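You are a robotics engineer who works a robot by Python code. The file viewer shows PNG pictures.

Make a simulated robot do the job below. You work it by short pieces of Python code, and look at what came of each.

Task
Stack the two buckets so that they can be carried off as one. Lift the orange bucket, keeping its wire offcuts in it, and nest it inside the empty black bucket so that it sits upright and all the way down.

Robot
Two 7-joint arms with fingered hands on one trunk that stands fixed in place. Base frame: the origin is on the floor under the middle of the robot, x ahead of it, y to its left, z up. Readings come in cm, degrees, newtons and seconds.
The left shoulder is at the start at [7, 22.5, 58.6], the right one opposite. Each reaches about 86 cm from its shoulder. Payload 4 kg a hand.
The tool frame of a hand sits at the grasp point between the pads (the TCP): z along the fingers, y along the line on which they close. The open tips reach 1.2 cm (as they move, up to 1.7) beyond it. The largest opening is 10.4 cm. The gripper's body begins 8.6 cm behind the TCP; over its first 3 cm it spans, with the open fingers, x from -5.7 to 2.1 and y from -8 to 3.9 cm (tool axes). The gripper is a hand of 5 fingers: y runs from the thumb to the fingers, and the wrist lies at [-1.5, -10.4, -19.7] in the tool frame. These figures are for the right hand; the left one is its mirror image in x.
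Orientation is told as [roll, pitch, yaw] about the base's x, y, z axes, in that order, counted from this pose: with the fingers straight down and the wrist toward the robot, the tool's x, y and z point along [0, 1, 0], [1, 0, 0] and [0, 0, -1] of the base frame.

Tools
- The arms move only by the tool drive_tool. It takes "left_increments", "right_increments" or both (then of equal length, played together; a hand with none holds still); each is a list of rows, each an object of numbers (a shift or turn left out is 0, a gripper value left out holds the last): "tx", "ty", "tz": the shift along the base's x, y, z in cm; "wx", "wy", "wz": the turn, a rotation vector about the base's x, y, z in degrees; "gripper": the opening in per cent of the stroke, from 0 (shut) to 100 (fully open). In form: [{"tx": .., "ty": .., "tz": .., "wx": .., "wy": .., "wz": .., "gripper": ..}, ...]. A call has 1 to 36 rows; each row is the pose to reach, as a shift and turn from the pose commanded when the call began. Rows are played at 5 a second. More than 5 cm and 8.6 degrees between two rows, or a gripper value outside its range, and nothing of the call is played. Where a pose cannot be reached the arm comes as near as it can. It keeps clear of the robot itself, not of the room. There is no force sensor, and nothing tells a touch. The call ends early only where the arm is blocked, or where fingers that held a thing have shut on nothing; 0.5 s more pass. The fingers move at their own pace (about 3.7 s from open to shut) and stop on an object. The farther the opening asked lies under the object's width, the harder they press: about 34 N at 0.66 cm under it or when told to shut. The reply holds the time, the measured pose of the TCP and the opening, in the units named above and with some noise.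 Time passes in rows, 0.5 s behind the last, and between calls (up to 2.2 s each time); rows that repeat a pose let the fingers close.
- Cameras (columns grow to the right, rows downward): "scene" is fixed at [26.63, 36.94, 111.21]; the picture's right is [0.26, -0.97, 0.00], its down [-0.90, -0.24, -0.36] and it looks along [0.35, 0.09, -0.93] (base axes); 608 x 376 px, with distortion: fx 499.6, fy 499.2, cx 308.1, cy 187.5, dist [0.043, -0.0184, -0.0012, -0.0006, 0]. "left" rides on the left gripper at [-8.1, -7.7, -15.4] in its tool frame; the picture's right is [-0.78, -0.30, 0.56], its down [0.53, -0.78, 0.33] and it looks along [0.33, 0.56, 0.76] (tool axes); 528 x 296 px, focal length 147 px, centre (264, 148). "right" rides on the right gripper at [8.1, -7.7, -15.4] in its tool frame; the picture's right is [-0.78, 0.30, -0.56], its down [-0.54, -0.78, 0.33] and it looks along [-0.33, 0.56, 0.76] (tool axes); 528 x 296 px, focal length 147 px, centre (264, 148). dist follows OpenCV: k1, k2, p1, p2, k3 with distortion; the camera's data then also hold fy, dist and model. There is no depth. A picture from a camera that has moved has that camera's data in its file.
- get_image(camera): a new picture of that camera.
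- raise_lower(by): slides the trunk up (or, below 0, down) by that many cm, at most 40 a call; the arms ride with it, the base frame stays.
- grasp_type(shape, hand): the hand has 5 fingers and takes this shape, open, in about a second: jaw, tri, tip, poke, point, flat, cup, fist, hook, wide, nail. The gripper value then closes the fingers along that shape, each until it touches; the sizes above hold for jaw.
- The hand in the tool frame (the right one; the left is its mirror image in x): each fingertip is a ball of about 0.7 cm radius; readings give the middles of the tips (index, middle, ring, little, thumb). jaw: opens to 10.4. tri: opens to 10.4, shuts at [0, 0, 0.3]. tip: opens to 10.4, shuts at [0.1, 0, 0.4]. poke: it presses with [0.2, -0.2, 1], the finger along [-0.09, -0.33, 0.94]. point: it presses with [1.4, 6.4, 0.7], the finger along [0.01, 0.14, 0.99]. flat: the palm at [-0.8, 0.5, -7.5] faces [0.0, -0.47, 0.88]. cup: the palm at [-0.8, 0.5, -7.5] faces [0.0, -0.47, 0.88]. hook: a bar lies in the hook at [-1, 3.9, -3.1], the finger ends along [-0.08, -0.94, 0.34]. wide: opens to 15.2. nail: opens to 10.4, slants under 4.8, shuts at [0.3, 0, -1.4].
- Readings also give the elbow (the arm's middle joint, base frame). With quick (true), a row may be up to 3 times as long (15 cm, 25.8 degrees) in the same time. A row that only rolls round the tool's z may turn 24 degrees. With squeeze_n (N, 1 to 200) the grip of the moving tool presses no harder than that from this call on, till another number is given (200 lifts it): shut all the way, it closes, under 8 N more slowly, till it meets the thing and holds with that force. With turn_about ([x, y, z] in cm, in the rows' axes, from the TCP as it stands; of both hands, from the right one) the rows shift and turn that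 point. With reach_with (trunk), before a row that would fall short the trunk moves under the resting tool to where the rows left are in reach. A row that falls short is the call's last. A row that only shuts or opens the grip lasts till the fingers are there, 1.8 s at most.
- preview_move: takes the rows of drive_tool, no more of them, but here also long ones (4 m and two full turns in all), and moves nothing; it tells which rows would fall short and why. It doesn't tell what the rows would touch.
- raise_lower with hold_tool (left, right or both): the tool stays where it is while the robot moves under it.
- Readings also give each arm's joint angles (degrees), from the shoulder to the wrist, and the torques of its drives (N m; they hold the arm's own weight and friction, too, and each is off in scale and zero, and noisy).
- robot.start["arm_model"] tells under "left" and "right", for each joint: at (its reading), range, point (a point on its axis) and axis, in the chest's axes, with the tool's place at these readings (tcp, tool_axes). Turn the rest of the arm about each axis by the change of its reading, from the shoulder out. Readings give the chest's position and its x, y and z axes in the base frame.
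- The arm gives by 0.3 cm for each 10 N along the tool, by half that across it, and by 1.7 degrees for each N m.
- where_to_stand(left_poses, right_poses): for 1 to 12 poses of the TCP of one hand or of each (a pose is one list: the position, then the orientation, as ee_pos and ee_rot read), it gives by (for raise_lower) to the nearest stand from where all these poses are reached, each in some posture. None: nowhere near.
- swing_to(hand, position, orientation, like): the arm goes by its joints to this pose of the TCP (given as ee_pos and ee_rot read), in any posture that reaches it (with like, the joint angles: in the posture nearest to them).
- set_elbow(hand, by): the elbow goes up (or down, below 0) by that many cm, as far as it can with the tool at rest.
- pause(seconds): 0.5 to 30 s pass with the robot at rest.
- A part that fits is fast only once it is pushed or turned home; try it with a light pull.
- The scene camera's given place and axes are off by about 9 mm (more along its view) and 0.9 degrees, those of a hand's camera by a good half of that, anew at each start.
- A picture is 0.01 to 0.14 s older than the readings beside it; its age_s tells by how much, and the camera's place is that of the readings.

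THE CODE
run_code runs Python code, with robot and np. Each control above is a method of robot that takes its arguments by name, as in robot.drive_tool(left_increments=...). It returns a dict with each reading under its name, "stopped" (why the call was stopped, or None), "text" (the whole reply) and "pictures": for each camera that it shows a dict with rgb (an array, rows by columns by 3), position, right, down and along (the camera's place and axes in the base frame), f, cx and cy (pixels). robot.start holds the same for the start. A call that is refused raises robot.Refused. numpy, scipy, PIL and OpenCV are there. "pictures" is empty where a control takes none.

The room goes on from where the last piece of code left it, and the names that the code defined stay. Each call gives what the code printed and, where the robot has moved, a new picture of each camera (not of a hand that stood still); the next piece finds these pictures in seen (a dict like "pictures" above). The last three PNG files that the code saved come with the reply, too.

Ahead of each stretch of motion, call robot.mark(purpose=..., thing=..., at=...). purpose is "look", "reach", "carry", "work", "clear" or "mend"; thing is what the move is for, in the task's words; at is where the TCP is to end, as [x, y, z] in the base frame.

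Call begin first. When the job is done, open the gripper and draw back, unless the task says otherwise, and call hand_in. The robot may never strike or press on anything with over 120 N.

Request:
begin()

```text
The code runs in /workdir/runs/start0.
t: 0.0
left_ee_pos: [42.37, 43.86, 40.01]
left_ee_rot: [-0.1, 0.0, 0.0]
left_grip_width: 10.37
left_shape: jaw
left_fingertips: [[-0.6, 5.74, 0.25], [1.16, 5.92, 0.35], [2.86, 6.06, 0.04], [4.28, 5.76, -1.89], [-0.01, -5.95, 0.16]]
left_joint angles: [-2.2, 55.4, 30.6, 123.4, 60.8, -93.4, 12.3]
left_joint torques: [5.65, 12.07, 4.56, 2.31, -0.24, 0.77, -0.02]
left_elbow: [7.91, 50.21, 40.51]
right_ee_pos: [53.01, 9.35, 40.69]
right_ee_rot: [0.1, 0.0, 0.0]
right_grip_width: 10.37
right_shape: jaw
right_fingertips: [[0.61, 5.8, 0.29], [-1.13, 5.91, 0.35], [-2.81, 5.88, 0.0], [-4.34, 5.67, -1.89], [-0.01, -5.83, 0.19]]
right_joint angles: [100.9, 4.0, -98.6, 93.7, -116.9, 82.2, -86.5]
right_joint torques: [18.07, 1.46, 5.38, -0.28, -0.49, 0.38, -0.01]
right_elbow: [39.64, -22.77, 64.36]
trunk travel left (down, up): [-8.1, 85.9]
chest position: [-0.0, -0.03, 58.6]
chest axes: [[1.0, 0.0004, -0.0001], [-0.0004, 1.0, -0.0002], [0.0001, 0.0002, 1.0]]
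at 0 s; pictures: scene, right, left
```

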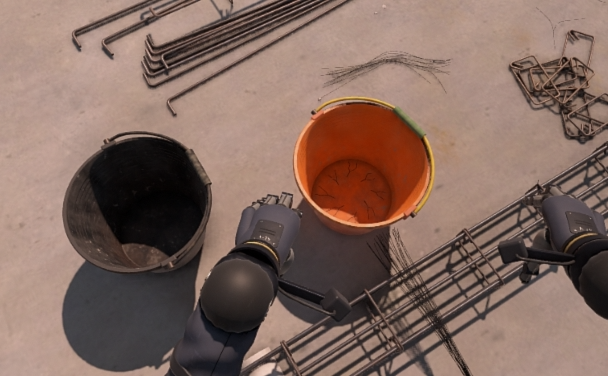

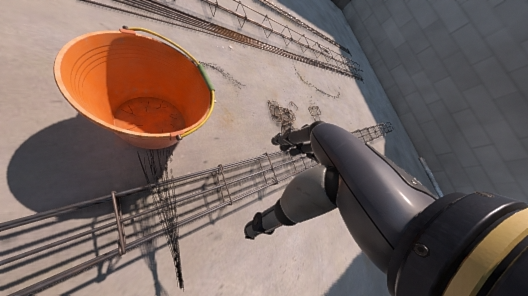

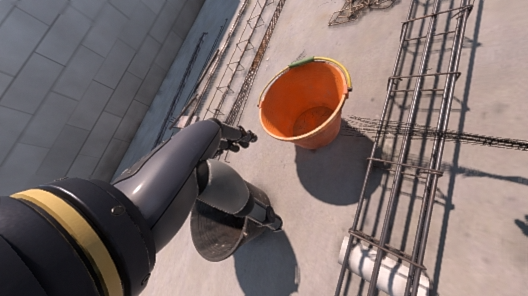

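```python
from PIL import Image
import cv2
S=robot.start
print(S.keys())
for k,p in S['pictures'].items():
    print(k,{a:(b if a!='rgb' else b.shape) for a,b in p.items()})
print(S['arm_model'])
im=S['pictures']['scene']['rgb']
def crop(im,x0,y0,x1,y1,s,name):
    Image.fromarray(im[y0:y1,x0:x1]).resize(((x1-x0)*s,(y1-y0)*s),Image.LANCZOS).save(name)
crop(im,280,80,450,250,6,'o.png')
crop(im,50,115,230,290,6,'b.png')
crop(S['pictures']['right']['rgb'],40,10,240,170,5,'r.png')
```

```text
dict_keys(['stopped', 'text', 't', 'left_ee_pos', 'left_ee_rot', 'left_grip_width', 'left_shape', 'left_fingertips', 'left_joint angles', 'left_joint torques', 'left_elbow', 'right_ee_pos', 'right_ee_rot', 'right_grip_width', 'right_shape', 'right_fingertips', 'right_joint angles', 'right_joint torques', 'right_elbow', 'trunk travel left (down, up)', 'chest position', 'chest axes', 'pictures', 'arm_model'])
scene {'position': array([ 26.63,  36.94, 111.21]), 'right': array([ 0.2551, -0.9669,  0.    ]), 'down': array([-0.9014, -0.2378, -0.3619]), 'along': array([ 0.3499,  0.0923, -0.9322]), 'f': 499.6, 'cx': 308.1, 'cy': 187.5, 'fy': 499.2, 'dist': array([ 0.043 , -0.0184, -0.0012, -0.0006,  0.    ]), 'model': 'radial', 'age_s': 0.08, 'rgb': (376, 608, 3)}
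right {'position': array([45.39, 17.43, 56.06]), 'right': array([ 0.2968, -0.7757,  0.5571]), 'down': array([-0.7761, -0.5357, -0.3325]), 'along': array([ 0.5563, -0.3337, -0.761 ]), 'f': 147.2, 'cx': 264.0, 'cy': 148.0, 'age_s': 0.031, 'rgb': (296, 528, 3)}
left {'position': array([34.75, 35.71, 55.45]), 'right': array([-0.2956, -0.7768, -0.5561]), 'down': array([-0.7769,  0.5342, -0.3332]), 'along': array([ 0.5558,  0.3335, -0.7614]), 'f': 147.2, 'cx': 264.0, 'cy': 148.0, 'age_s': 0.015, 'rgb': (296, 528, 3)}
{'left': {'at': [-2.24, 55.44, 30.64, 123.4, 60.76, -93.37, 12.28], 'range': [[-66.0, 170.0], [-23.0, 147.0], [-147.0, 147.0], [2.0, 144.0], [-164.0, 164.0], [-115.0, 115.0], [-172.0, 172.0]], 'point': [[6.99, 15.49, 0.01], [6.99, 22.49, 0.01], [6.77, 30.64, -5.6], [8.01, 50.25, -17.92], [16.32, 49.83, -12.15], [31.99, 45.36, 1.22], [35.3, 45.36, -3.17]], 'axis': [[0.0, -1.0, -0.0002], [0.9992, 0.0, -0.039], [0.0221, -0.8236, 0.5667], [0.4816, -0.4879, -0.728], [-0.7436, 0.2122, -0.6341], [-0.1696, -0.9772, -0.1281], [-0.602, -0.0002, 0.7985]], 'slides': [False, False, False, False, False, False, False], 'tcp': [42.44, 43.87, -18.5], 'tool_axes': [[-0.0003, 1.0, 0.0001], [1.0, 0.0003, 0.0002], [0.0002, 0.0001, -1.0]]}, 'right': {'at': [100.93, 3.96, -98.58, 93.65, -116.89, 82.18, -86.47], 'range': [[-66.0, 170.0], [-23.0, 147.0], [-147.0, 147.0], [2.0, 144.0], [-164.0, 164.0], [-115.0, 115.0], [-172.0, 172.0]], 'point': [[6.99, -15.51, 0.0], [6.99, -22.51, 0.0], [16.69, -23.2, 1.88], [39.51, -22.82, 5.98], [41.8, -13.02, 4.9], [42.49, 7.82, 1.85], [45.8, 7.82, -2.55]], 'axis': [[0.0, -1.0, -0.0002], [0.1898, 0.0002, -0.9818], [0.9795, -0.0691, 0.1893], [-0.1775, 0.1486, 0.9728], [0.0328, 0.9889, -0.1451], [-0.797, -0.0617, -0.6008], [0.602, 0.0004, -0.7985]], 'slides':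 [False, False, False, False, False, False, False], 'tcp': [52.94, 9.33, -17.88], 'tool_axes': [[-0.0004, 1.0, 0.0002], [1.0, 0.0004, 0.0002], [0.0002, 0.0002, -1.0]]}}
at 0 s; pictures: o.png, b.png, r.png
```

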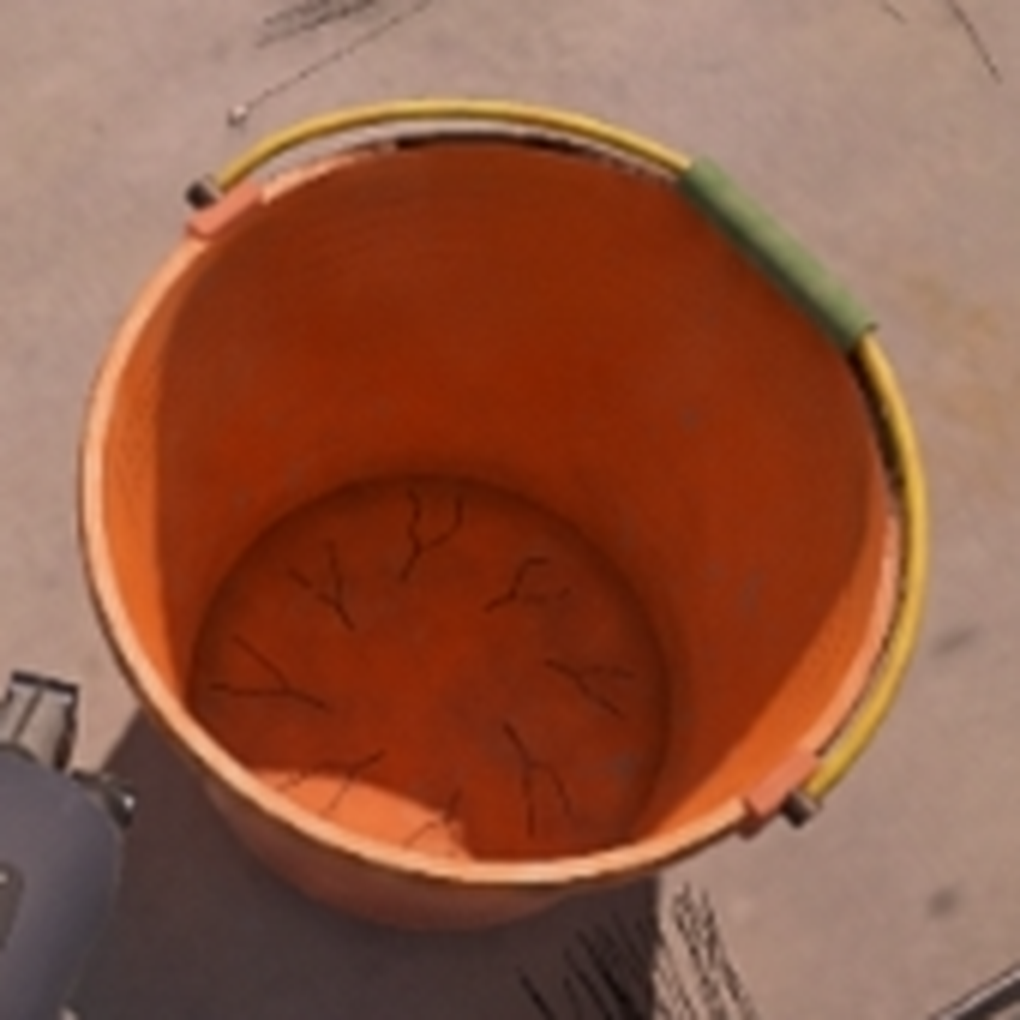

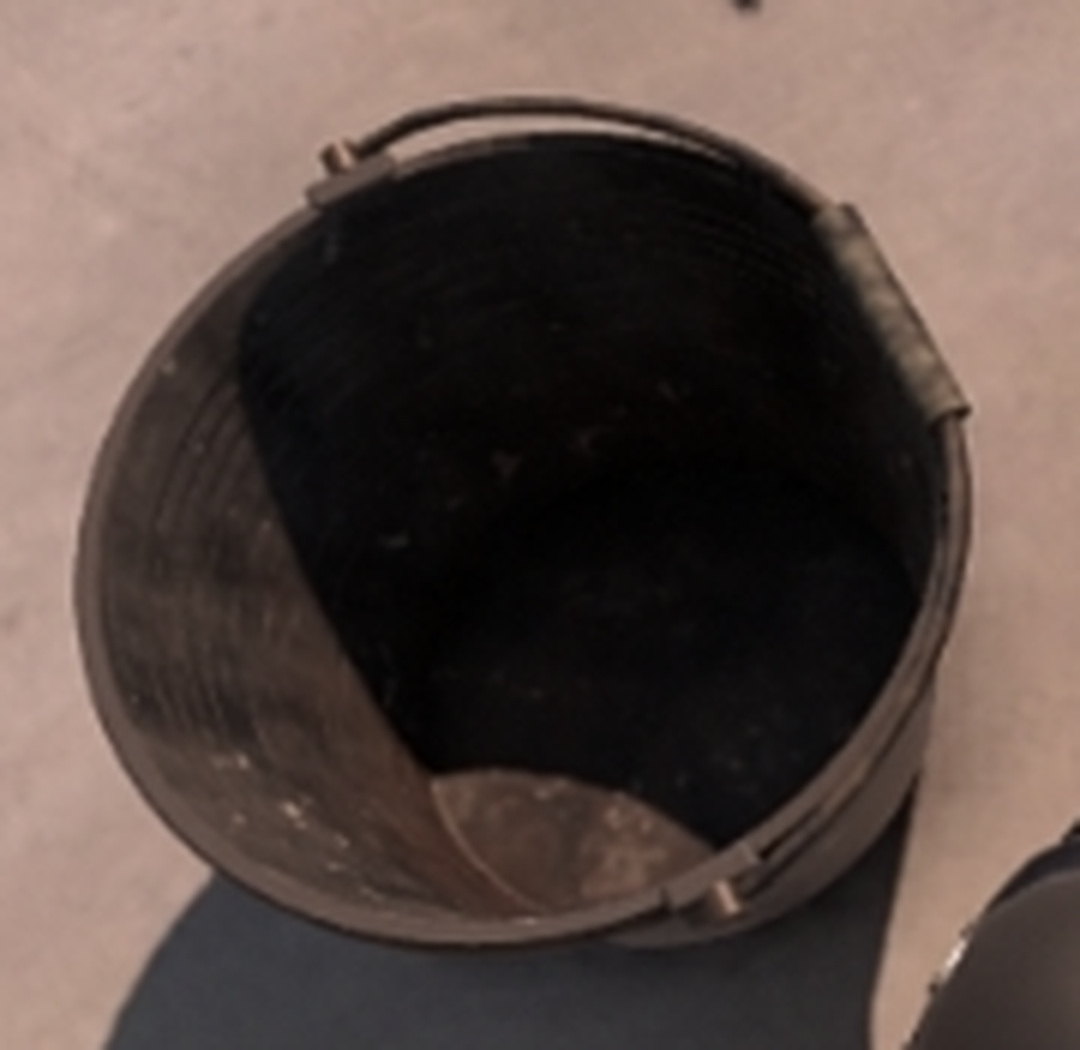

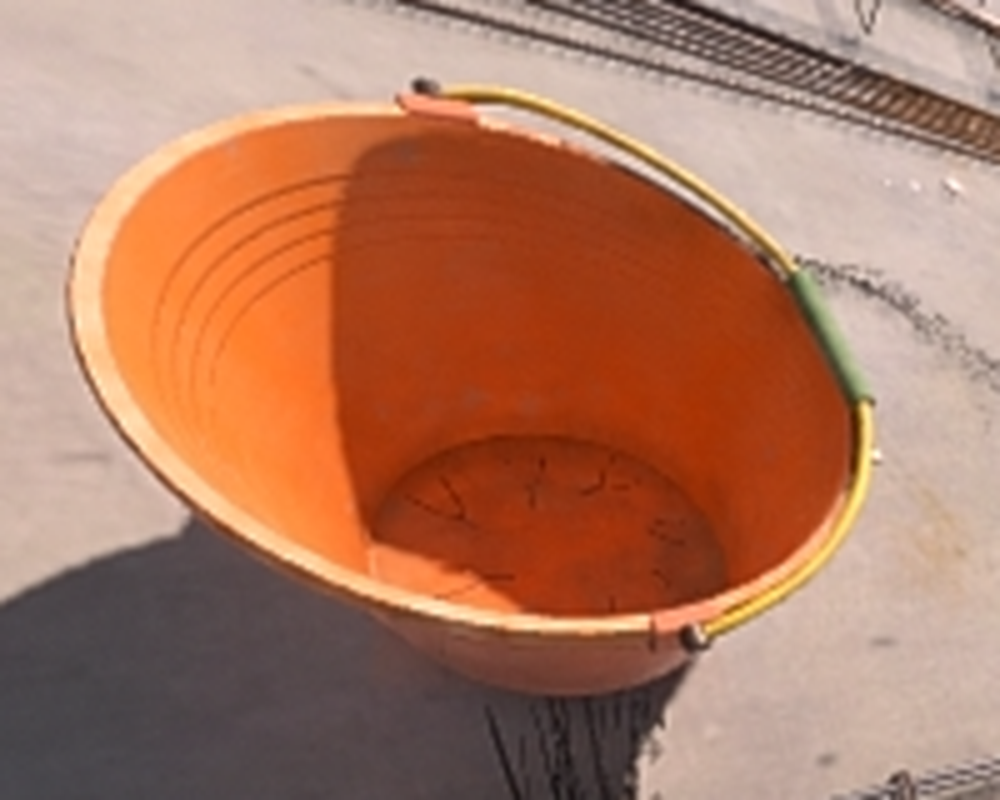

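```python
crop(S['pictures']['left']['rgb'],245,45,365,160,8,'l.png')
crop(S['pictures']['left']['rgb'],175,165,295,280,8,'l2.png')
crop(im,0,0,608,376,2,'s.png')
```

```text
at 0 s; pictures: l.png, l2.png, s.png
```

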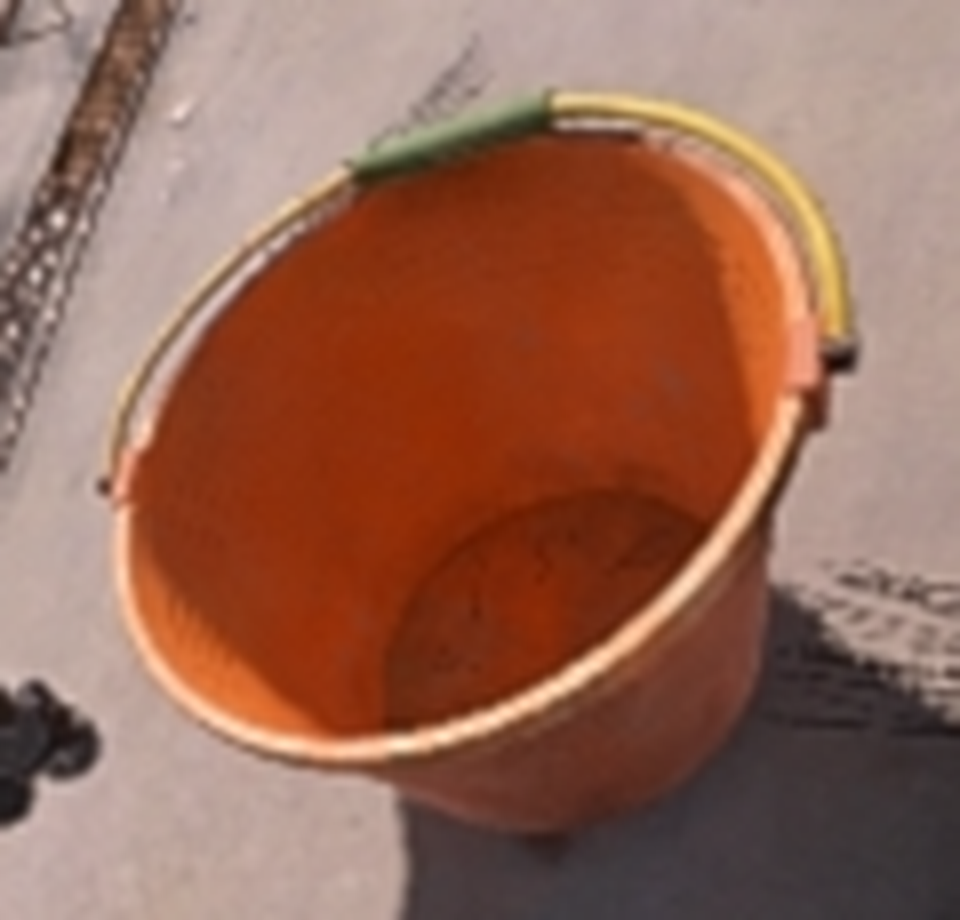

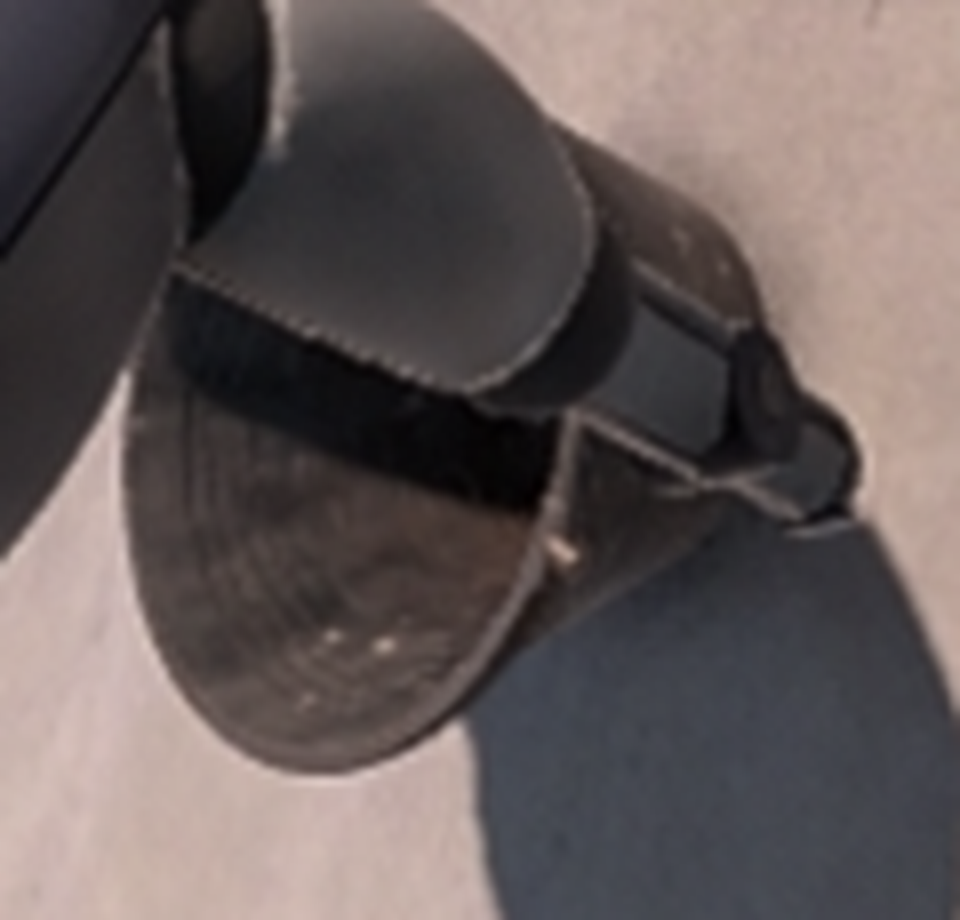

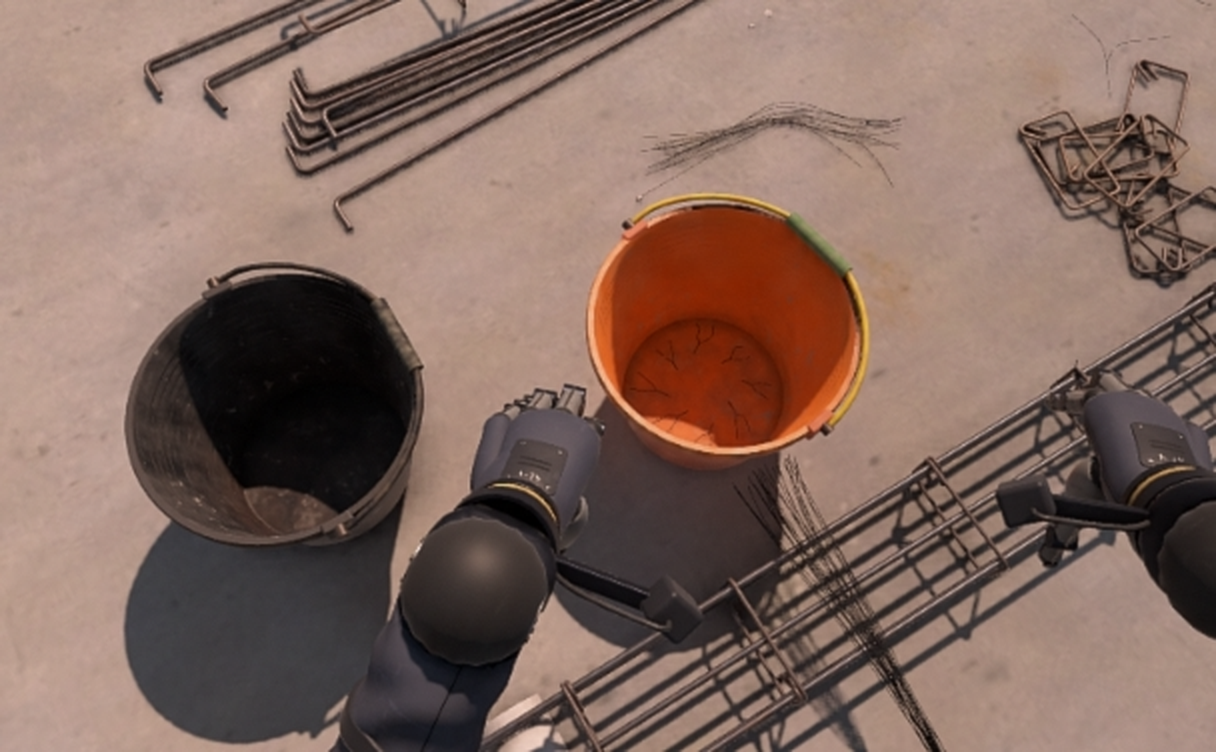

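```python
from scipy.optimize import least_squares
np.set_printoptions(precision=2,suppress=True,linewidth=150)
P0=S['pictures']
def ray(p,uv):
    uv=np.array(uv,float)
    if 'dist' in p:
        K=np.array([[p['f'],0,p['cx']],[0,p['fy'],p['cy']],[0,0,1]])
        x,y=cv2.undistortPoints(uv.reshape(1,1,2),K,np.array(p['dist'])).ravel()
    else:
        x,y=(uv[0]-p['cx'])/p['f'],(uv[1]-p['cy'])/p['f']
    d=np.array(p['right'])*x+np.array(p['down'])*y+np.array(p['along'])
    return np.array(p['position']),d/np.linalg.norm(d)
def proj(p,X):
    X=np.atleast_2d(X)-p['position']
    c=np.c_[X@p['right'],X@p['down'],X@p['along']]
    if 'dist' in p:
        K=np.array([[p['f'],0,p['cx']],[0,p['fy'],p['cy']],[0,0,1]])
        return cv2.projectPoints(c,np.zeros(3),np.zeros(3),K,np.array(p['dist']))[0].reshape(-1,2)
    return np.c_[c[:,0]/c[:,2]*p['f']+p['cx'],c[:,1]/c[:,2]*p['f']+p['cy']]
def tri(rs):
    A=np.zeros((3,3));b=np.zeros(3)
    for o,d in rs:
        M=np.eye(3)-np.outer(d,d);A+=M;b+=M@o
    X=np.linalg.solve(A,b)
    return X,[round(float(np.linalg.norm(np.cross(X-o,d))),2) for o,d in rs]
def onz(p,uv,z):
    o,d=ray(p,uv);return o+d*(z-o[2])/d[2]
def un(pt,x0,y0,s): return ((pt[0]+.5)/s-.5+x0,(pt[1]+.5)/s-.5+y0)
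so=lambda q:un(q,280,80,6); ro=lambda q:un(q,40,10,5); lo=lambda q:un(q,245,45,8); sb=lambda q:un(q,50,115,6); lb=lambda q:un(q,175,165,8)
L={'pinA':((203,193),(425,88),(105,487)),'pinB':((800,808),(695,636),(843,355)),'g1':((697,172),(800,272),(352,172)),'g2':((862,335),(860,402),(550,108))}
for k,(a,b,c) in L.items():
    rs=[ray(P0['scene'],so(a)),ray(P0['right'],ro(b)),ray(P0['left'],lo(c))]
    print(k,tri(rs),tri(rs[1:]))
print('black pin',tri([ray(P0['scene'],sb((724,897))),ray(P0['left'],lb((563,550)))]))
rim_s=[(97,480),(115,360),(165,275),(320,170),(480,137),(620,158),(885,480),(885,600),(840,715),(680,848),(520,872),(380,848),(250,780),(150,680),(105,580)]
rim_r=[(88,290),(120,200),(230,125),(340,108),(550,143),(700,218),(830,510),(770,580),(600,625),(450,610),(300,555),(180,480),(110,390)]
rim_l=[(122,550),(150,650),(230,725),(350,752),(480,722),(620,645),(730,530),(785,420),(790,270),(740,185),(620,133),(270,255),(190,350)]
def fitc(obs,x0):
    def res(x):
        return [np.linalg.norm(onz(p,uv,x[2])[:2]-x[:2])-x[3] for p,uv in obs]
    r=least_squares(res,x0);return r.x,np.std(r.fun)
os_=[(P0['scene'],so(q)) for q in rim_s];or_=[(P0['right'],ro(q)) for q in rim_r];ol_=[(P0['left'],lo(q)) for q in rim_l]
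for o in (os_+or_+ol_,or_+ol_,os_+or_,os_+ol_): print(fitc(o,[68,36,22,12]))
bot_s=[(190,680),(230,565),(320,495),(420,474),(540,500),(630,580),(668,690),(650,800)]
bot_r=[(372,530),(420,465),(520,435),(620,450),(700,510),(725,570)]
bot_l=[(385,700),(410,600),(480,530),(580,492),(680,505)]
print('bottom',fitc([(P0['scene'],so(q)) for q in bot_s]+[(P0['right'],ro(q)) for q in bot_r]+[(P0['left'],lo(q)) for q in bot_l],[68,36,1,9]))
brim_s=[(88,570),(115,430),(190,305),(290,220),(450,153),(570,137),(700,153),(945,520),(915,660),(830,790),(620,915),(480,935),(330,910),(200,830),(115,710)]
brim_l=[(128,420),(135,560),(185,690),(260,755),(330,765),(420,725),(500,630),(545,520),(570,430)]
bs_=[(P0['scene'],sb(q)) for q in brim_s];bl_=[(P0['left'],lb(q)) for q in brim_l]
print('black',fitc(bs_+bl_,[45,75,22,13]))
for z in (20,22,24,26):
    for nm,o in (('o',os_),('b',bs_),('bl',bl_)):
        r=least_squares(lambda x:[np.linalg.norm(onz(p,uv,z)[:2]-x[:2])-x[2] for p,uv in o],[50,50,12]);print(z,nm,r.x,np.std(r.fun).round(2))
```

```text
pinA (array([78.5 , 48.29, 19.32]), [1.18, 0.36, 0.95]) (array([77.67, 47.15, 20.45]), [0.25, 0.25])
pinB (array([61.16, 23.64, 18.8 ]), [1.35, 0.68, 0.76]) (array([60.92, 22.97, 19.33]), [0.17, 0.17])
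g1 (array([82.67, 31.55, 20.9 ]), [1.41, 0.73, 0.72]) (array([82.88, 30.87, 21.05]), [0.11, 0.11])
g2 (array([77.68, 24.76, 20.75]), [1.53, 0.77, 0.82]) (array([77.52, 23.99, 21.1 ]), [0.16, 0.16])
black pin (array([40.46, 67.33, 17.89]), [0.41, 0.41])
(array([69.76, 35.86, 19.33, 13.77]), np.float64(0.7335214348595035))
(array([68.98, 34.9 , 20.48, 13.44]), np.float64(0.32071423265545673))
(array([70.49, 36.72, 17.27, 14.1 ]), np.float64(0.43736377682746624))
(array([68.7 , 36.16, 21.11, 13.32]), np.float64(0.7004768284225454))
bottom (array([70.48, 36.38, -1.54,  9.56]), np.float64(0.9432566312678176))
black (array([50.5 , 77.76, 18.65, 13.78]), np.float64(0.325913205909568))
20 o [69.16 37.05 13.36] 0.16
20 b [49.88 77.18 13.67] 0.15
20 bl [50.88 76.01 13.68] 0.07
22 o [68.22 37.04 13.07] 0.16
22 b [49.37 76.29 13.37] 0.14
22 bl [49.97 73.73 12.9 ] 0.06
24 o [67.29 37.04 12.77] 0.16
24 b [48.86 75.41 13.07] 0.14
24 bl [49.06 71.46 12.13] 0.06
26 o [66.36 37.04 12.48] 0.15
26 b [48.35 74.53 12.77] 0.14
26 bl [48.15 69.19 11.36] 0.06
at 0 s; pictures: none, as the robot has not moved
```

```python
from scipy.spatial.transform import Rotation as Rot
from PIL import ImageDraw
R0=np.array([[0,1,0],[1,0,0],[0,0,-1]],float).T
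def Rtool(rpy): return Rot.from_euler('xyz',rpy,degrees=True).as_matrix()@R0
def tips(r,h): return np.array(r[h+'_ee_pos'])+np.array(r[h+'_fingertips'])@Rtool(r[h+'_ee_rot']).T
def view(p,box,s,pts=None,rad=None,lines=None,gam=1.0):
    x0,y0,x1,y1=box
    a=(255*(p['rgb'][y0:y1,x0:x1]/255.)**gam).astype(np.uint8)
    I=Image.fromarray(a).resize(((x1-x0)*s,(y1-y0)*s),Image.BICUBIC);D=ImageDraw.Draw(I)
    f=lambda uv:((uv[0]-x0+.5)*s-.5,(uv[1]-y0+.5)*s-.5)
    if pts is not None:
        for X,uv in zip(pts,proj(p,pts)):
            u,v=f(uv);r=3 if rad is None else rad*p['f']/((X-p['position'])@p['along'])*s
            D.ellipse([u-r,v-r,u+r,v+r],outline=(0,255,0))
    for l in (lines or []):
        D.line([f(uv) for uv in proj(p,l)],fill=(0,255,255))
    return I
def side(*Is):
    W=sum(i.width for i in Is);H=max(i.height for i in Is);O=Image.new('RGB',(W,H));x=0
    for i in Is:O.paste(i,(x,0));x+=i.width
    return O
side(view(P0['scene'],(230,180,310,290),8,tips(S,'left'),.7,gam=.7),view(P0['scene'],(505,175,585,290),8,tips(S,'right'),.7,gam=.7)).save('a.png')
view(P0['left'],(200,105,300,245),7,tips(S,'left'),.7,gam=.6).save('b.png')
view(P0['right'],(228,105,328,245),7,tips(S,'right'),.7,gam=.6).save('c.png')
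```

```text
at 0 s; pictures: a.png, b.png, c.png
```

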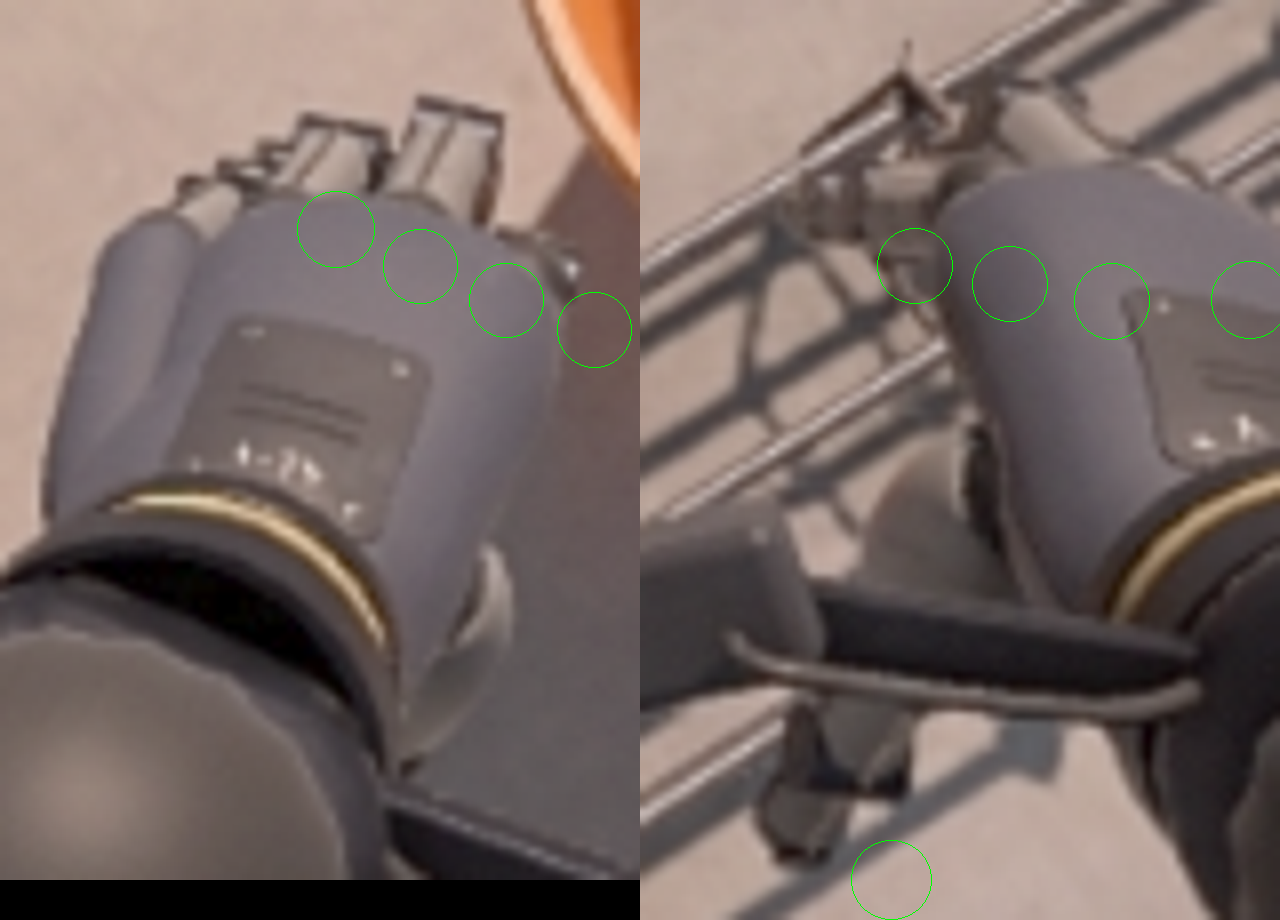

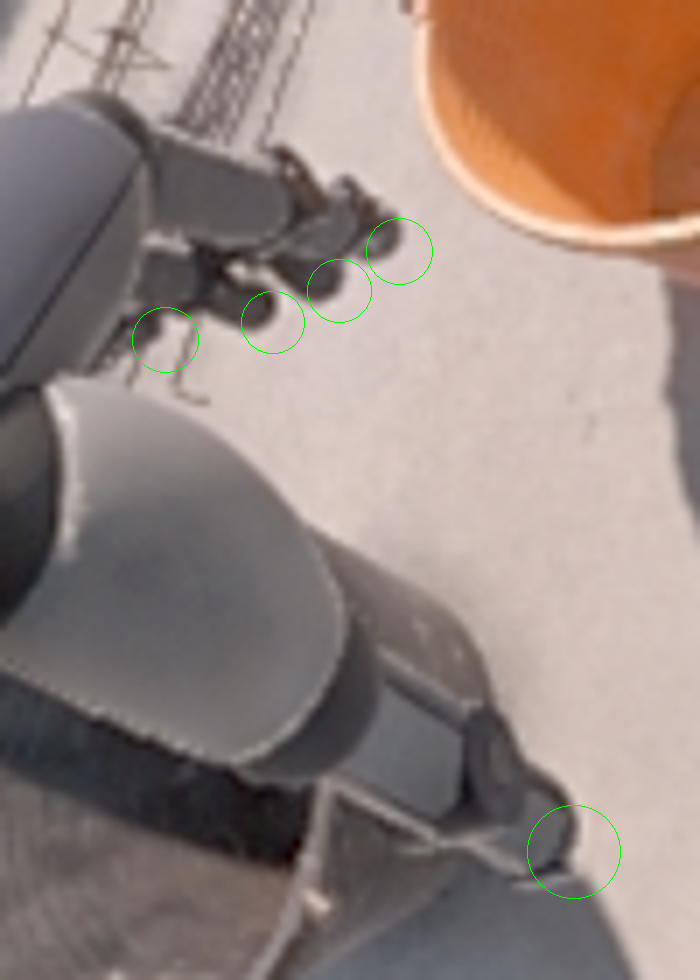

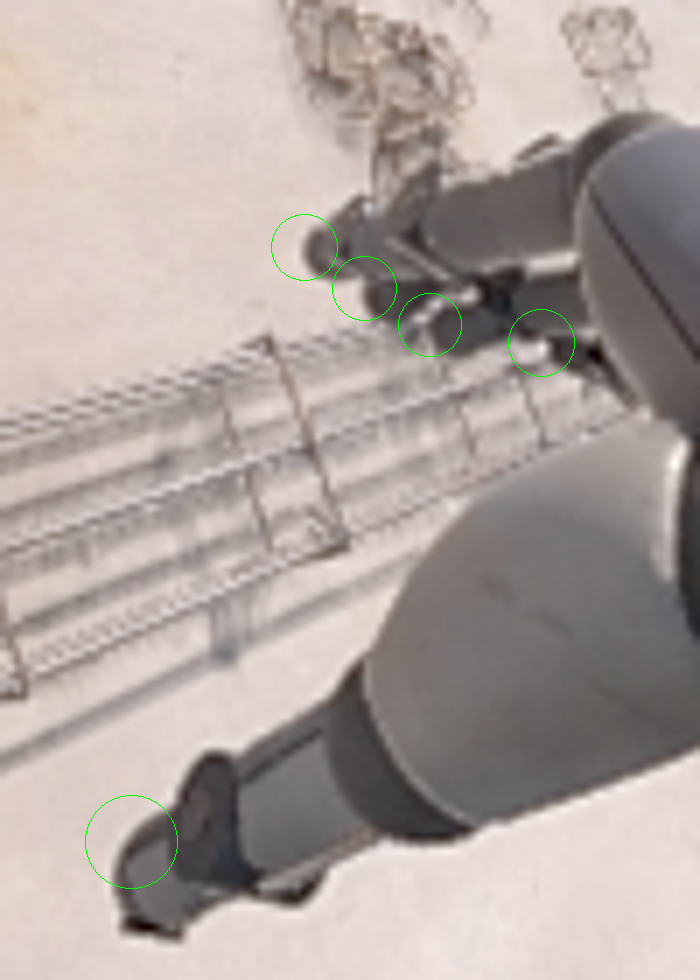

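```python
view(P0['right'],(0,0,330,296),4).save('a.png')
view(P0['left'],(180,0,528,296),4).save('b.png')
view(P0['scene'],(240,130,608,376),4).save('c.png')
```

```text
at 0 s; pictures: a.png, b.png, c.png
```

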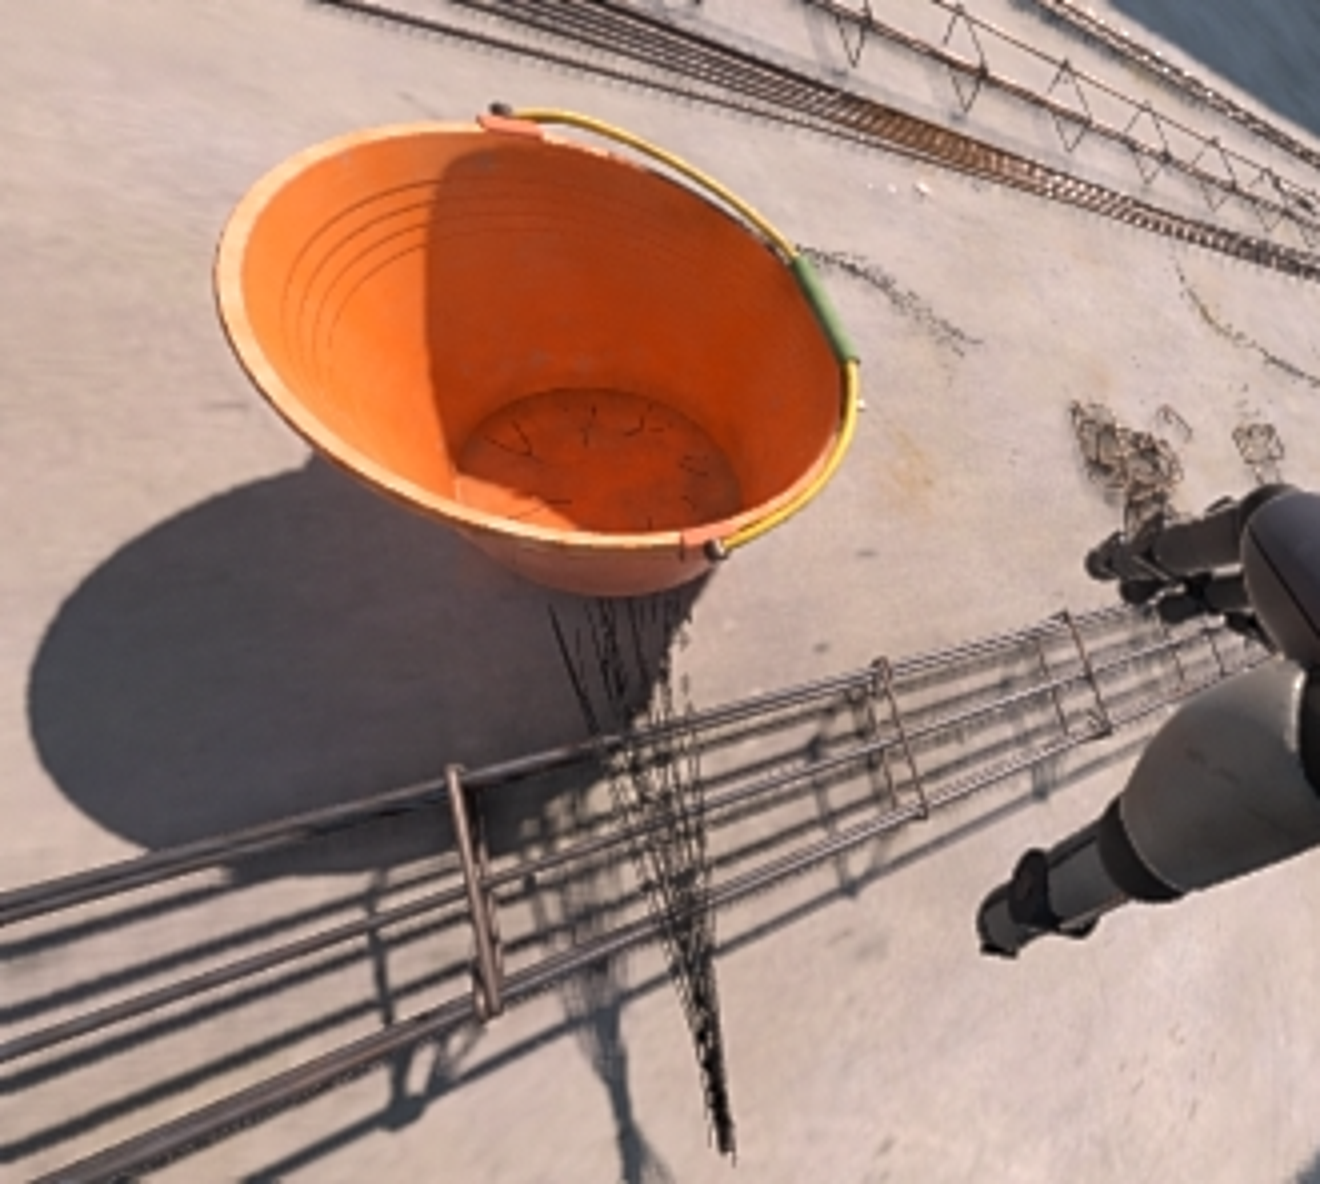

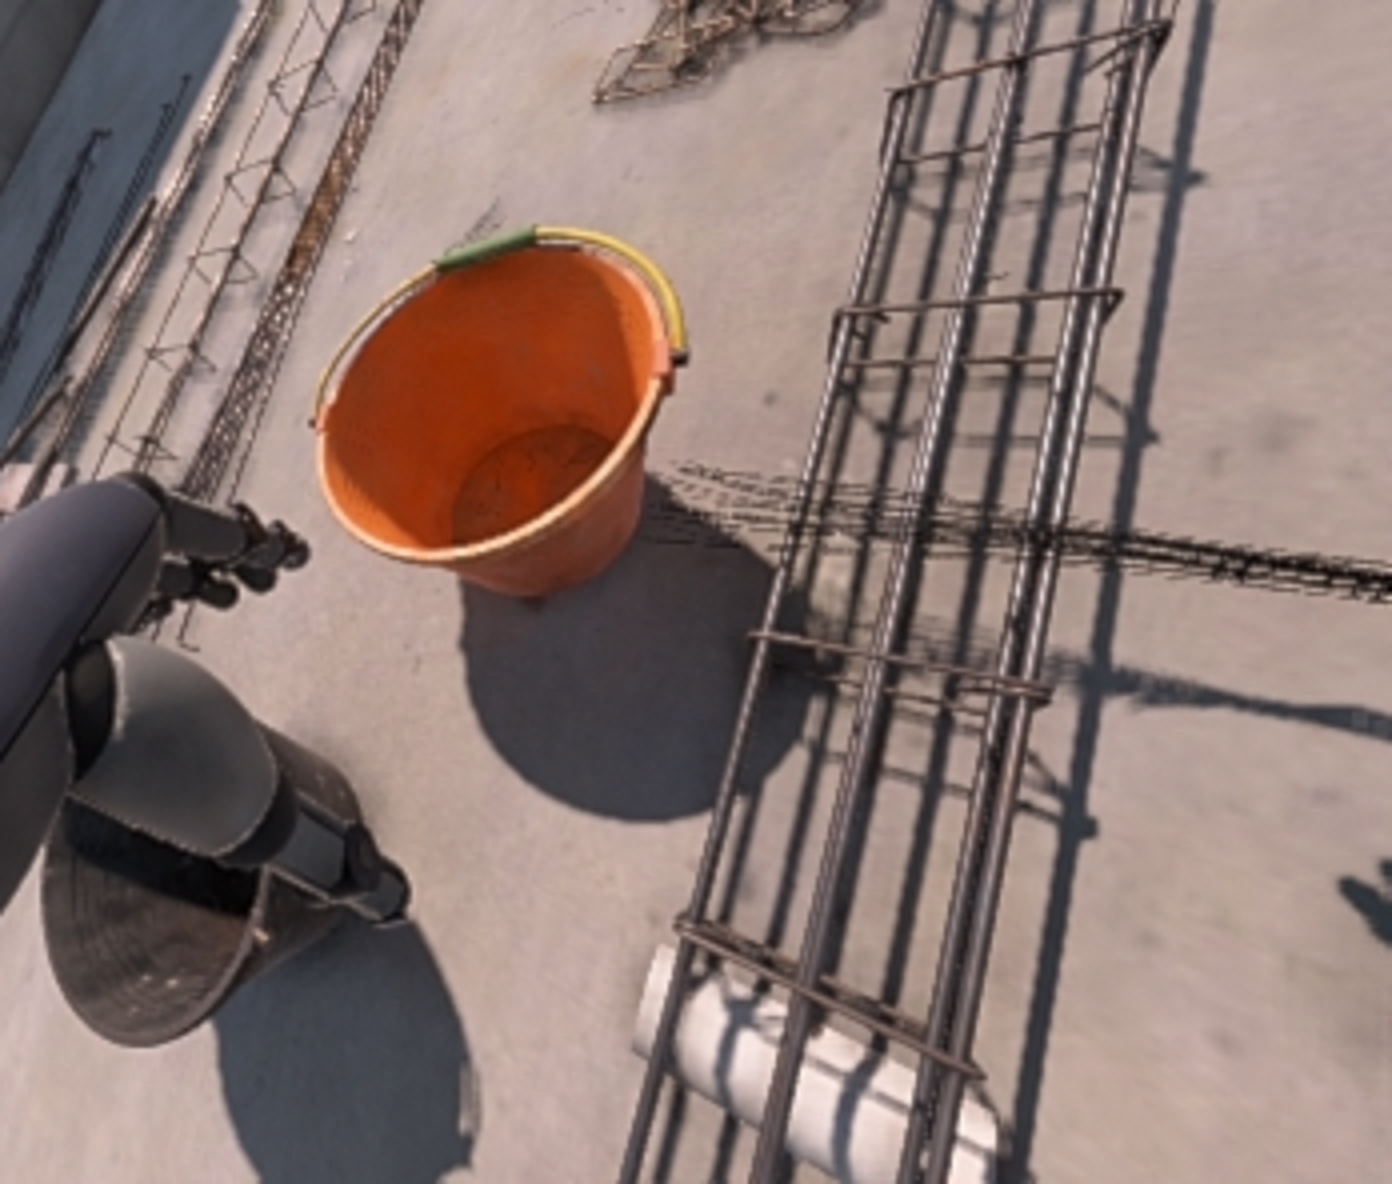

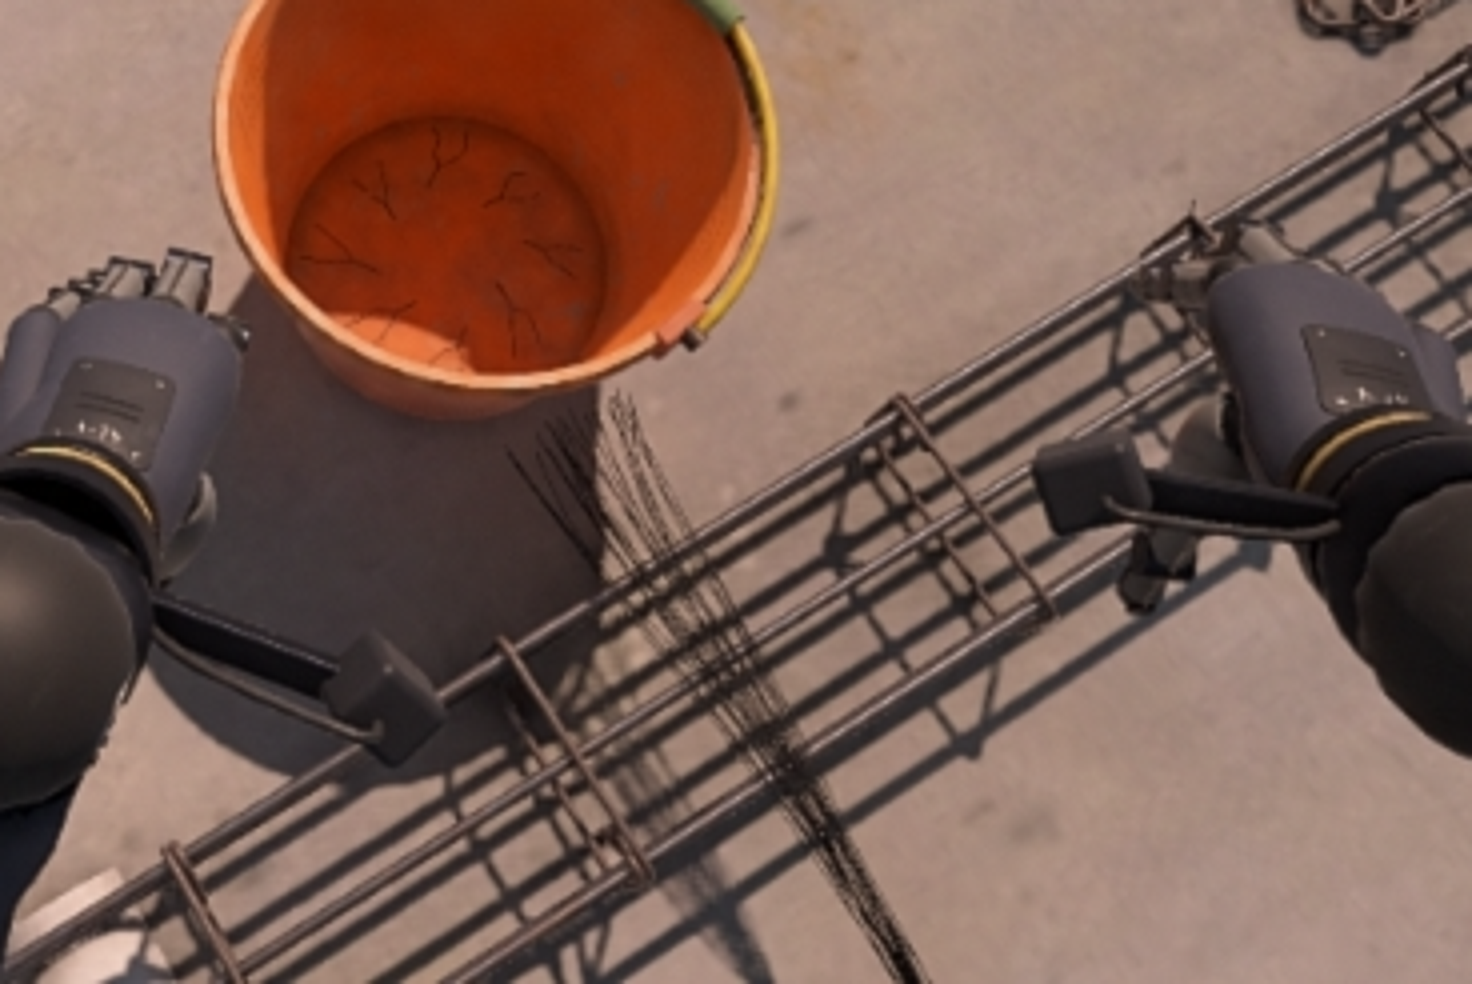

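```python
sc=lambda q:un(q,240,130,4); ra=lambda q:un(q,0,0,4); lbb=lambda q:un(q,180,0,4); s2=lambda q:un(q,0,0,2)
PIC={'s0':('scene',P0['scene']),'r0':('right',P0['right']),'l0':('left',P0['left'])}
F={}
for k,(a,b,c) in L.items(): F[k]=({'s0':so(a),'r0':ro(b),'l0':lo(c)},None)
def add(k,a,b,c,z=None):
    d={}
    if a:d['s0']=sc(a)
    if b:d['r0']=ra(b)
    if c:d['l0']=lbb(c)
    F[k]=(d,z)
add('spot',(790,397),(822,648),(771,398),0)
add('s2f',(502,642),(454,770),(755,634));add('s2n',(648,877),(492,1012),(1047,692))
add('s3f',(900,398),(882,661),(840,311));add('s3n',(1052,612),(925,813),(1120,292))
add('s4f',(1192,220),(1064,614),(893,93));add('s1f',(170,850),None,(682,923));add('s4n',None,(1109,731),(1168,24))
add('knot',(970,748),(848,890),(1143,437),0)
F['peb']=({'s0':s2((768,12)),'r0':ra((923,187)),'l0':lbb((350,236))},.5)
F['hook']=({'s0':s2((350,229)),'l0':lbb((198,648))},.5)
F['bpinB']=({'s0':sb((724,897)),'l0':lb((563,550))},None)
tl,tr=tips(S,'left'),tips(S,'right')
KN=[('l0',tl[0],un((372,232),200,105,7)),('l0',tl[1],un((314,272),200,105,7)),('l0',tl[2],un((248,304),200,105,7)),('l0',tl[4],un((532,826),200,105,7)),
    ('r0',tr[0],un((333,252),228,105,7)),('r0',tr[1],un((390,294),228,105,7)),('r0',tr[4],un((160,875),228,105,7)),
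    ('s0',tr[4],un((160,818),505,175,8))]
CI={'orim':[('s0',so(q)) for q in rim_s]+[('r0',ro(q)) for q in rim_r]+[('l0',lo(q)) for q in rim_l],
    'obot':[('s0',so(q)) for q in bot_s]+[('r0',ro(q)) for q in bot_r]+[('l0',lo(q)) for q in bot_l],
    'brim':[('s0',sb(q)) for q in brim_s]+[('l0',lb(q)) for q in brim_l]}
C0={'orim':[69,35,20,13.4],'obot':[69,35,.5,9],'brim':[50,76,20,13.4]}
def corr(p,c):
    A=np.c_[p['right'],p['down'],p['along']];q=dict(p)
    q['position']=p['position']+A@c[:3];B=A@Rot.from_rotvec(np.radians(c[3:])).as_matrix()
    q['right'],q['down'],q['along']=B.T;return q
CAMS=['scene','right','left']
def ba(tipsig=1.5):
    fk=list(F);ck=list(CI)
    x0=np.r_[np.zeros(18),np.concatenate([tri([ray(PIC[n][1],uv) for n,uv in F[k][0].items()])[0] for k in fk]),np.concatenate([C0[k] for k in ck])]
    def unp(x): return {c:x[6*i:6*i+6] for i,c in enumerate(CAMS)},dict(zip(fk,x[18:18+3*len(fk)].reshape(-1,3))),dict(zip(ck,x[18+3*len(fk):].reshape(-1,4)))
    def res(x):
        cc,X,C=unp(x);Q={n:corr(p,cc[c]) for n,(c,p) in PIC.items()};r=[]
        r+=list(cc['scene']/[.6,.6,1,.6,.6,.6]);r+=list(cc['right']/.35);r+=list(cc['left']/.35)
        for k in fk:
            for n,uv in F[k][0].items(): r+=list((proj(Q[n],X[k])[0]-uv)/.6)
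            if F[k][1] is not None:r.append((X[k][2]-F[k][1])/.2)
        for n,Y,uv in KN:r+=list((proj(Q[n],Y)[0]-uv)/tipsig)
        for k in ck:
            for n,uv in CI[k]:r.append((np.linalg.norm(onz(Q[n],uv,C[k][2])[:2]-C[k][:2])-C[k][3])/.25)
        r+=list((C['orim'][:2]-C['obot'][:2])/.05);r.append((C['obot'][2]-.5)/.3)
        return np.array(r)
    o=least_squares(res,x0,loss='soft_l1');print('rms',np.std(o.fun),'max',abs(o.fun).max());return unp(o.x)
CC,X,C=ba()
for d in (CC,X,C):
    for k,v in d.items():print(k,v)
Qs=corr(P0['scene'],CC['scene'])
for nm,q,z in (('bpinA',(338,157),X['pinA'][2]),('bpinB',(724,897),X['pinA'][2]),('bg1',(833,213),X['g1'][2]),('bg2',(950,413),X['g1'][2])):print(nm,onz(Qs,sb(q),z))
```

```text
rms 1.2690803811057396 max 12.709236256820684
scene [-0.66  0.51 -0.29 -0.19  1.4   0.28]
right [-0.38 -0.21  0.33 -0.18 -0.37 -0.13]
left [ 0.49  0.02 -0.12 -0.76  0.15 -0.48]
pinA [76.96 47.09 20.24]
pinB [60.28 23.13 19.67]
g1 [81.3  30.84 21.59]
g2 [76.78 24.22 21.09]
spot [65.39 13.98 -0.02]
s2f [46.01 28.04  7.54]
s2n [36.53 18.8   7.75]
s3f [64.11  9.87  7.84]
s3n [54.62  0.75  7.74]
s4f [78.59 -4.49  7.71]
s1f [32.03 42.01  6.42]
s4n [ 69.49 -14.19   7.44]
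knot [48.26  1.67 -0.05]
peb [125.15  38.06   0.55]
hook [78.52 82.36  0.51]
bpinB [39.53 64.87 20.01]
orim [68.57 35.04 20.16 13.36]
obot [68.57 35.05  0.47  9.43]
brim [49.62 75.03 20.16 13.47]
bpinA [59.94 85.45 20.24]
bpinB [39.48 64.79 20.24]
bg1 [61.59 68.62 21.59]
bg2 [55.84 62.76 21.59]
at 0 s; pictures: none, as the robot has not moved
```

```python
def report():
    Q={n:corr(p,CC[c]) for n,(c,p) in PIC.items()}
    for k in F: print(k,{n:(proj(Q[n],X[k])[0]-uv).round(1).tolist() for n,uv in F[k][0].items()})
    for n,Y,uv in KN:print(n,proj(Q[n],Y)[0]-uv,end=' ')
    print()
    for k in CI: print(k,np.array([np.linalg.norm(onz(Q[n],uv,C[k][2])[:2]-C[k][:2])-C[k][3] for n,uv in CI[k]]))
report()
for yaw in (-35,-25):
  for pitch in (-10,-20,-30):
    for roll in (0,10,20):
        r=robot.where_to_stand(left_poses=[[79.3,27.5,20.8,roll,pitch,yaw]])
        print(yaw,pitch,roll,r['text'].replace('\n',' | ')[:150])
```

```text
pinA {'s0': [-0.1, -0.1], 'r0': [-0.2, 0.2], 'l0': [0.2, -0.4]}
pinB {'s0': [0.1, -0.2], 'r0': [-0.1, 0.6], 'l0': [-0.3, -0.1]}
g1 {'s0': [-0.4, -0.3], 'r0': [-0.4, 0.4], 'l0': [0.5, -1.1]}
g2 {'s0': [-0.2, -0.0], 'r0': [0.1, 0.1], 'l0': [-0.0, -0.2]}
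spot {'s0': [0.1, 0.5], 'r0': [0.0, -0.3], 'l0': [-0.3, -0.2]}
s2f {'s0': [0.1, 0.2], 'r0': [-0.0, -0.4], 'l0': [0.0, 0.1]}
s2n {'s0': [-0.1, -0.0], 'r0': [0.0, -0.0], 'l0': [0.1, 0.0]}
s3f {'s0': [0.2, 0.1], 'r0': [-0.1, -0.3], 'l0': [-0.0, 0.1]}
s3n {'s0': [-0.0, -0.0], 'r0': [0.1, 0.8], 'l0': [-0.3, -0.1]}
s4f {'s0': [-0.1, -0.2], 'r0': [0.0, -0.2], 'l0': [0.6, 0.2]}
s1f {'s0': [0.1, 0.2], 'l0': [-0.2, -0.0]}
s4n {'r0': [0.1, 0.7], 'l0': [-0.2, -0.1]}
knot {'s0': [-0.5, -0.2], 'r0': [0.1, -0.0], 'l0': [0.4, -0.1]}
peb {'s0': [0.9, -0.3], 'r0': [-7.6, 0.4], 'l0': [-0.4, 6.5]}
hook {'s0': [0.1, -0.2], 'l0': [0.0, 0.7]}
bpinB {'s0': [0.0, -0.1], 'l0': [0.0, 0.1]}
l0 [0.4  0.59] l0 [0.19 0.47] l0 [0.18 0.28] l0 [0.2  0.47] r0 [-0.4   0.19] r0 [0.07 0.17] r0 [-0.01 -1.62] s0 [ 0.56 -0.13] 
orim [-0.16  0.09  0.12 -0.1   0.05  0.18 -0.23 -0.01  0.18  0.28 -0.03 -0.16 -0.19 -0.02 -0.01 -0.09 -0.06  0.1   0.07 -0.19 -0.37 -0.28  0.09  0.05
  0.   -0.06  0.1   0.02  0.   -0.1  -0.03  0.12 -0.01  0.05  0.05  0.04 -0.01  0.03 -0.03  0.3   0.07]
obot [ 0.14  0.16  0.05  0.    0.09 -0.   -0.09  0.03 -0.05 -0.07 -0.05  0.1  -0.15 -0.11 -0.1   0.03 -0.02  0.02  0.03]
brim [-0.05  0.07  0.17  0.09 -0.08 -0.04  0.09 -0.23  0.03  0.22  0.12  0.01 -0.06 -0.14 -0.11 -0.05 -0.07  0.01  0.06  0.09  0.09  0.03 -0.18 -0.05]
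-35 -10 0 by: None
-35 -10 10 by: None
-35 -10 20 by: None
-35 -20 0 by: None
-35 -20 10 by: None
-35 -20 20 by: None
-35 -30 0 by: None
-35 -30 10 by: None
-35 -30 20 by: None
-25 -10 0 by: None
-25 -10 10 by: None
-25 -10 20 by: None
-25 -20 0 by: None
-25 -20 10 by: None
-25 -20 20 by: 0.0
-25 -30 0 by: None
-25 -30 10 by: None
-25 -30 20 by: 0.0
at 0 s; pictures: scene
```

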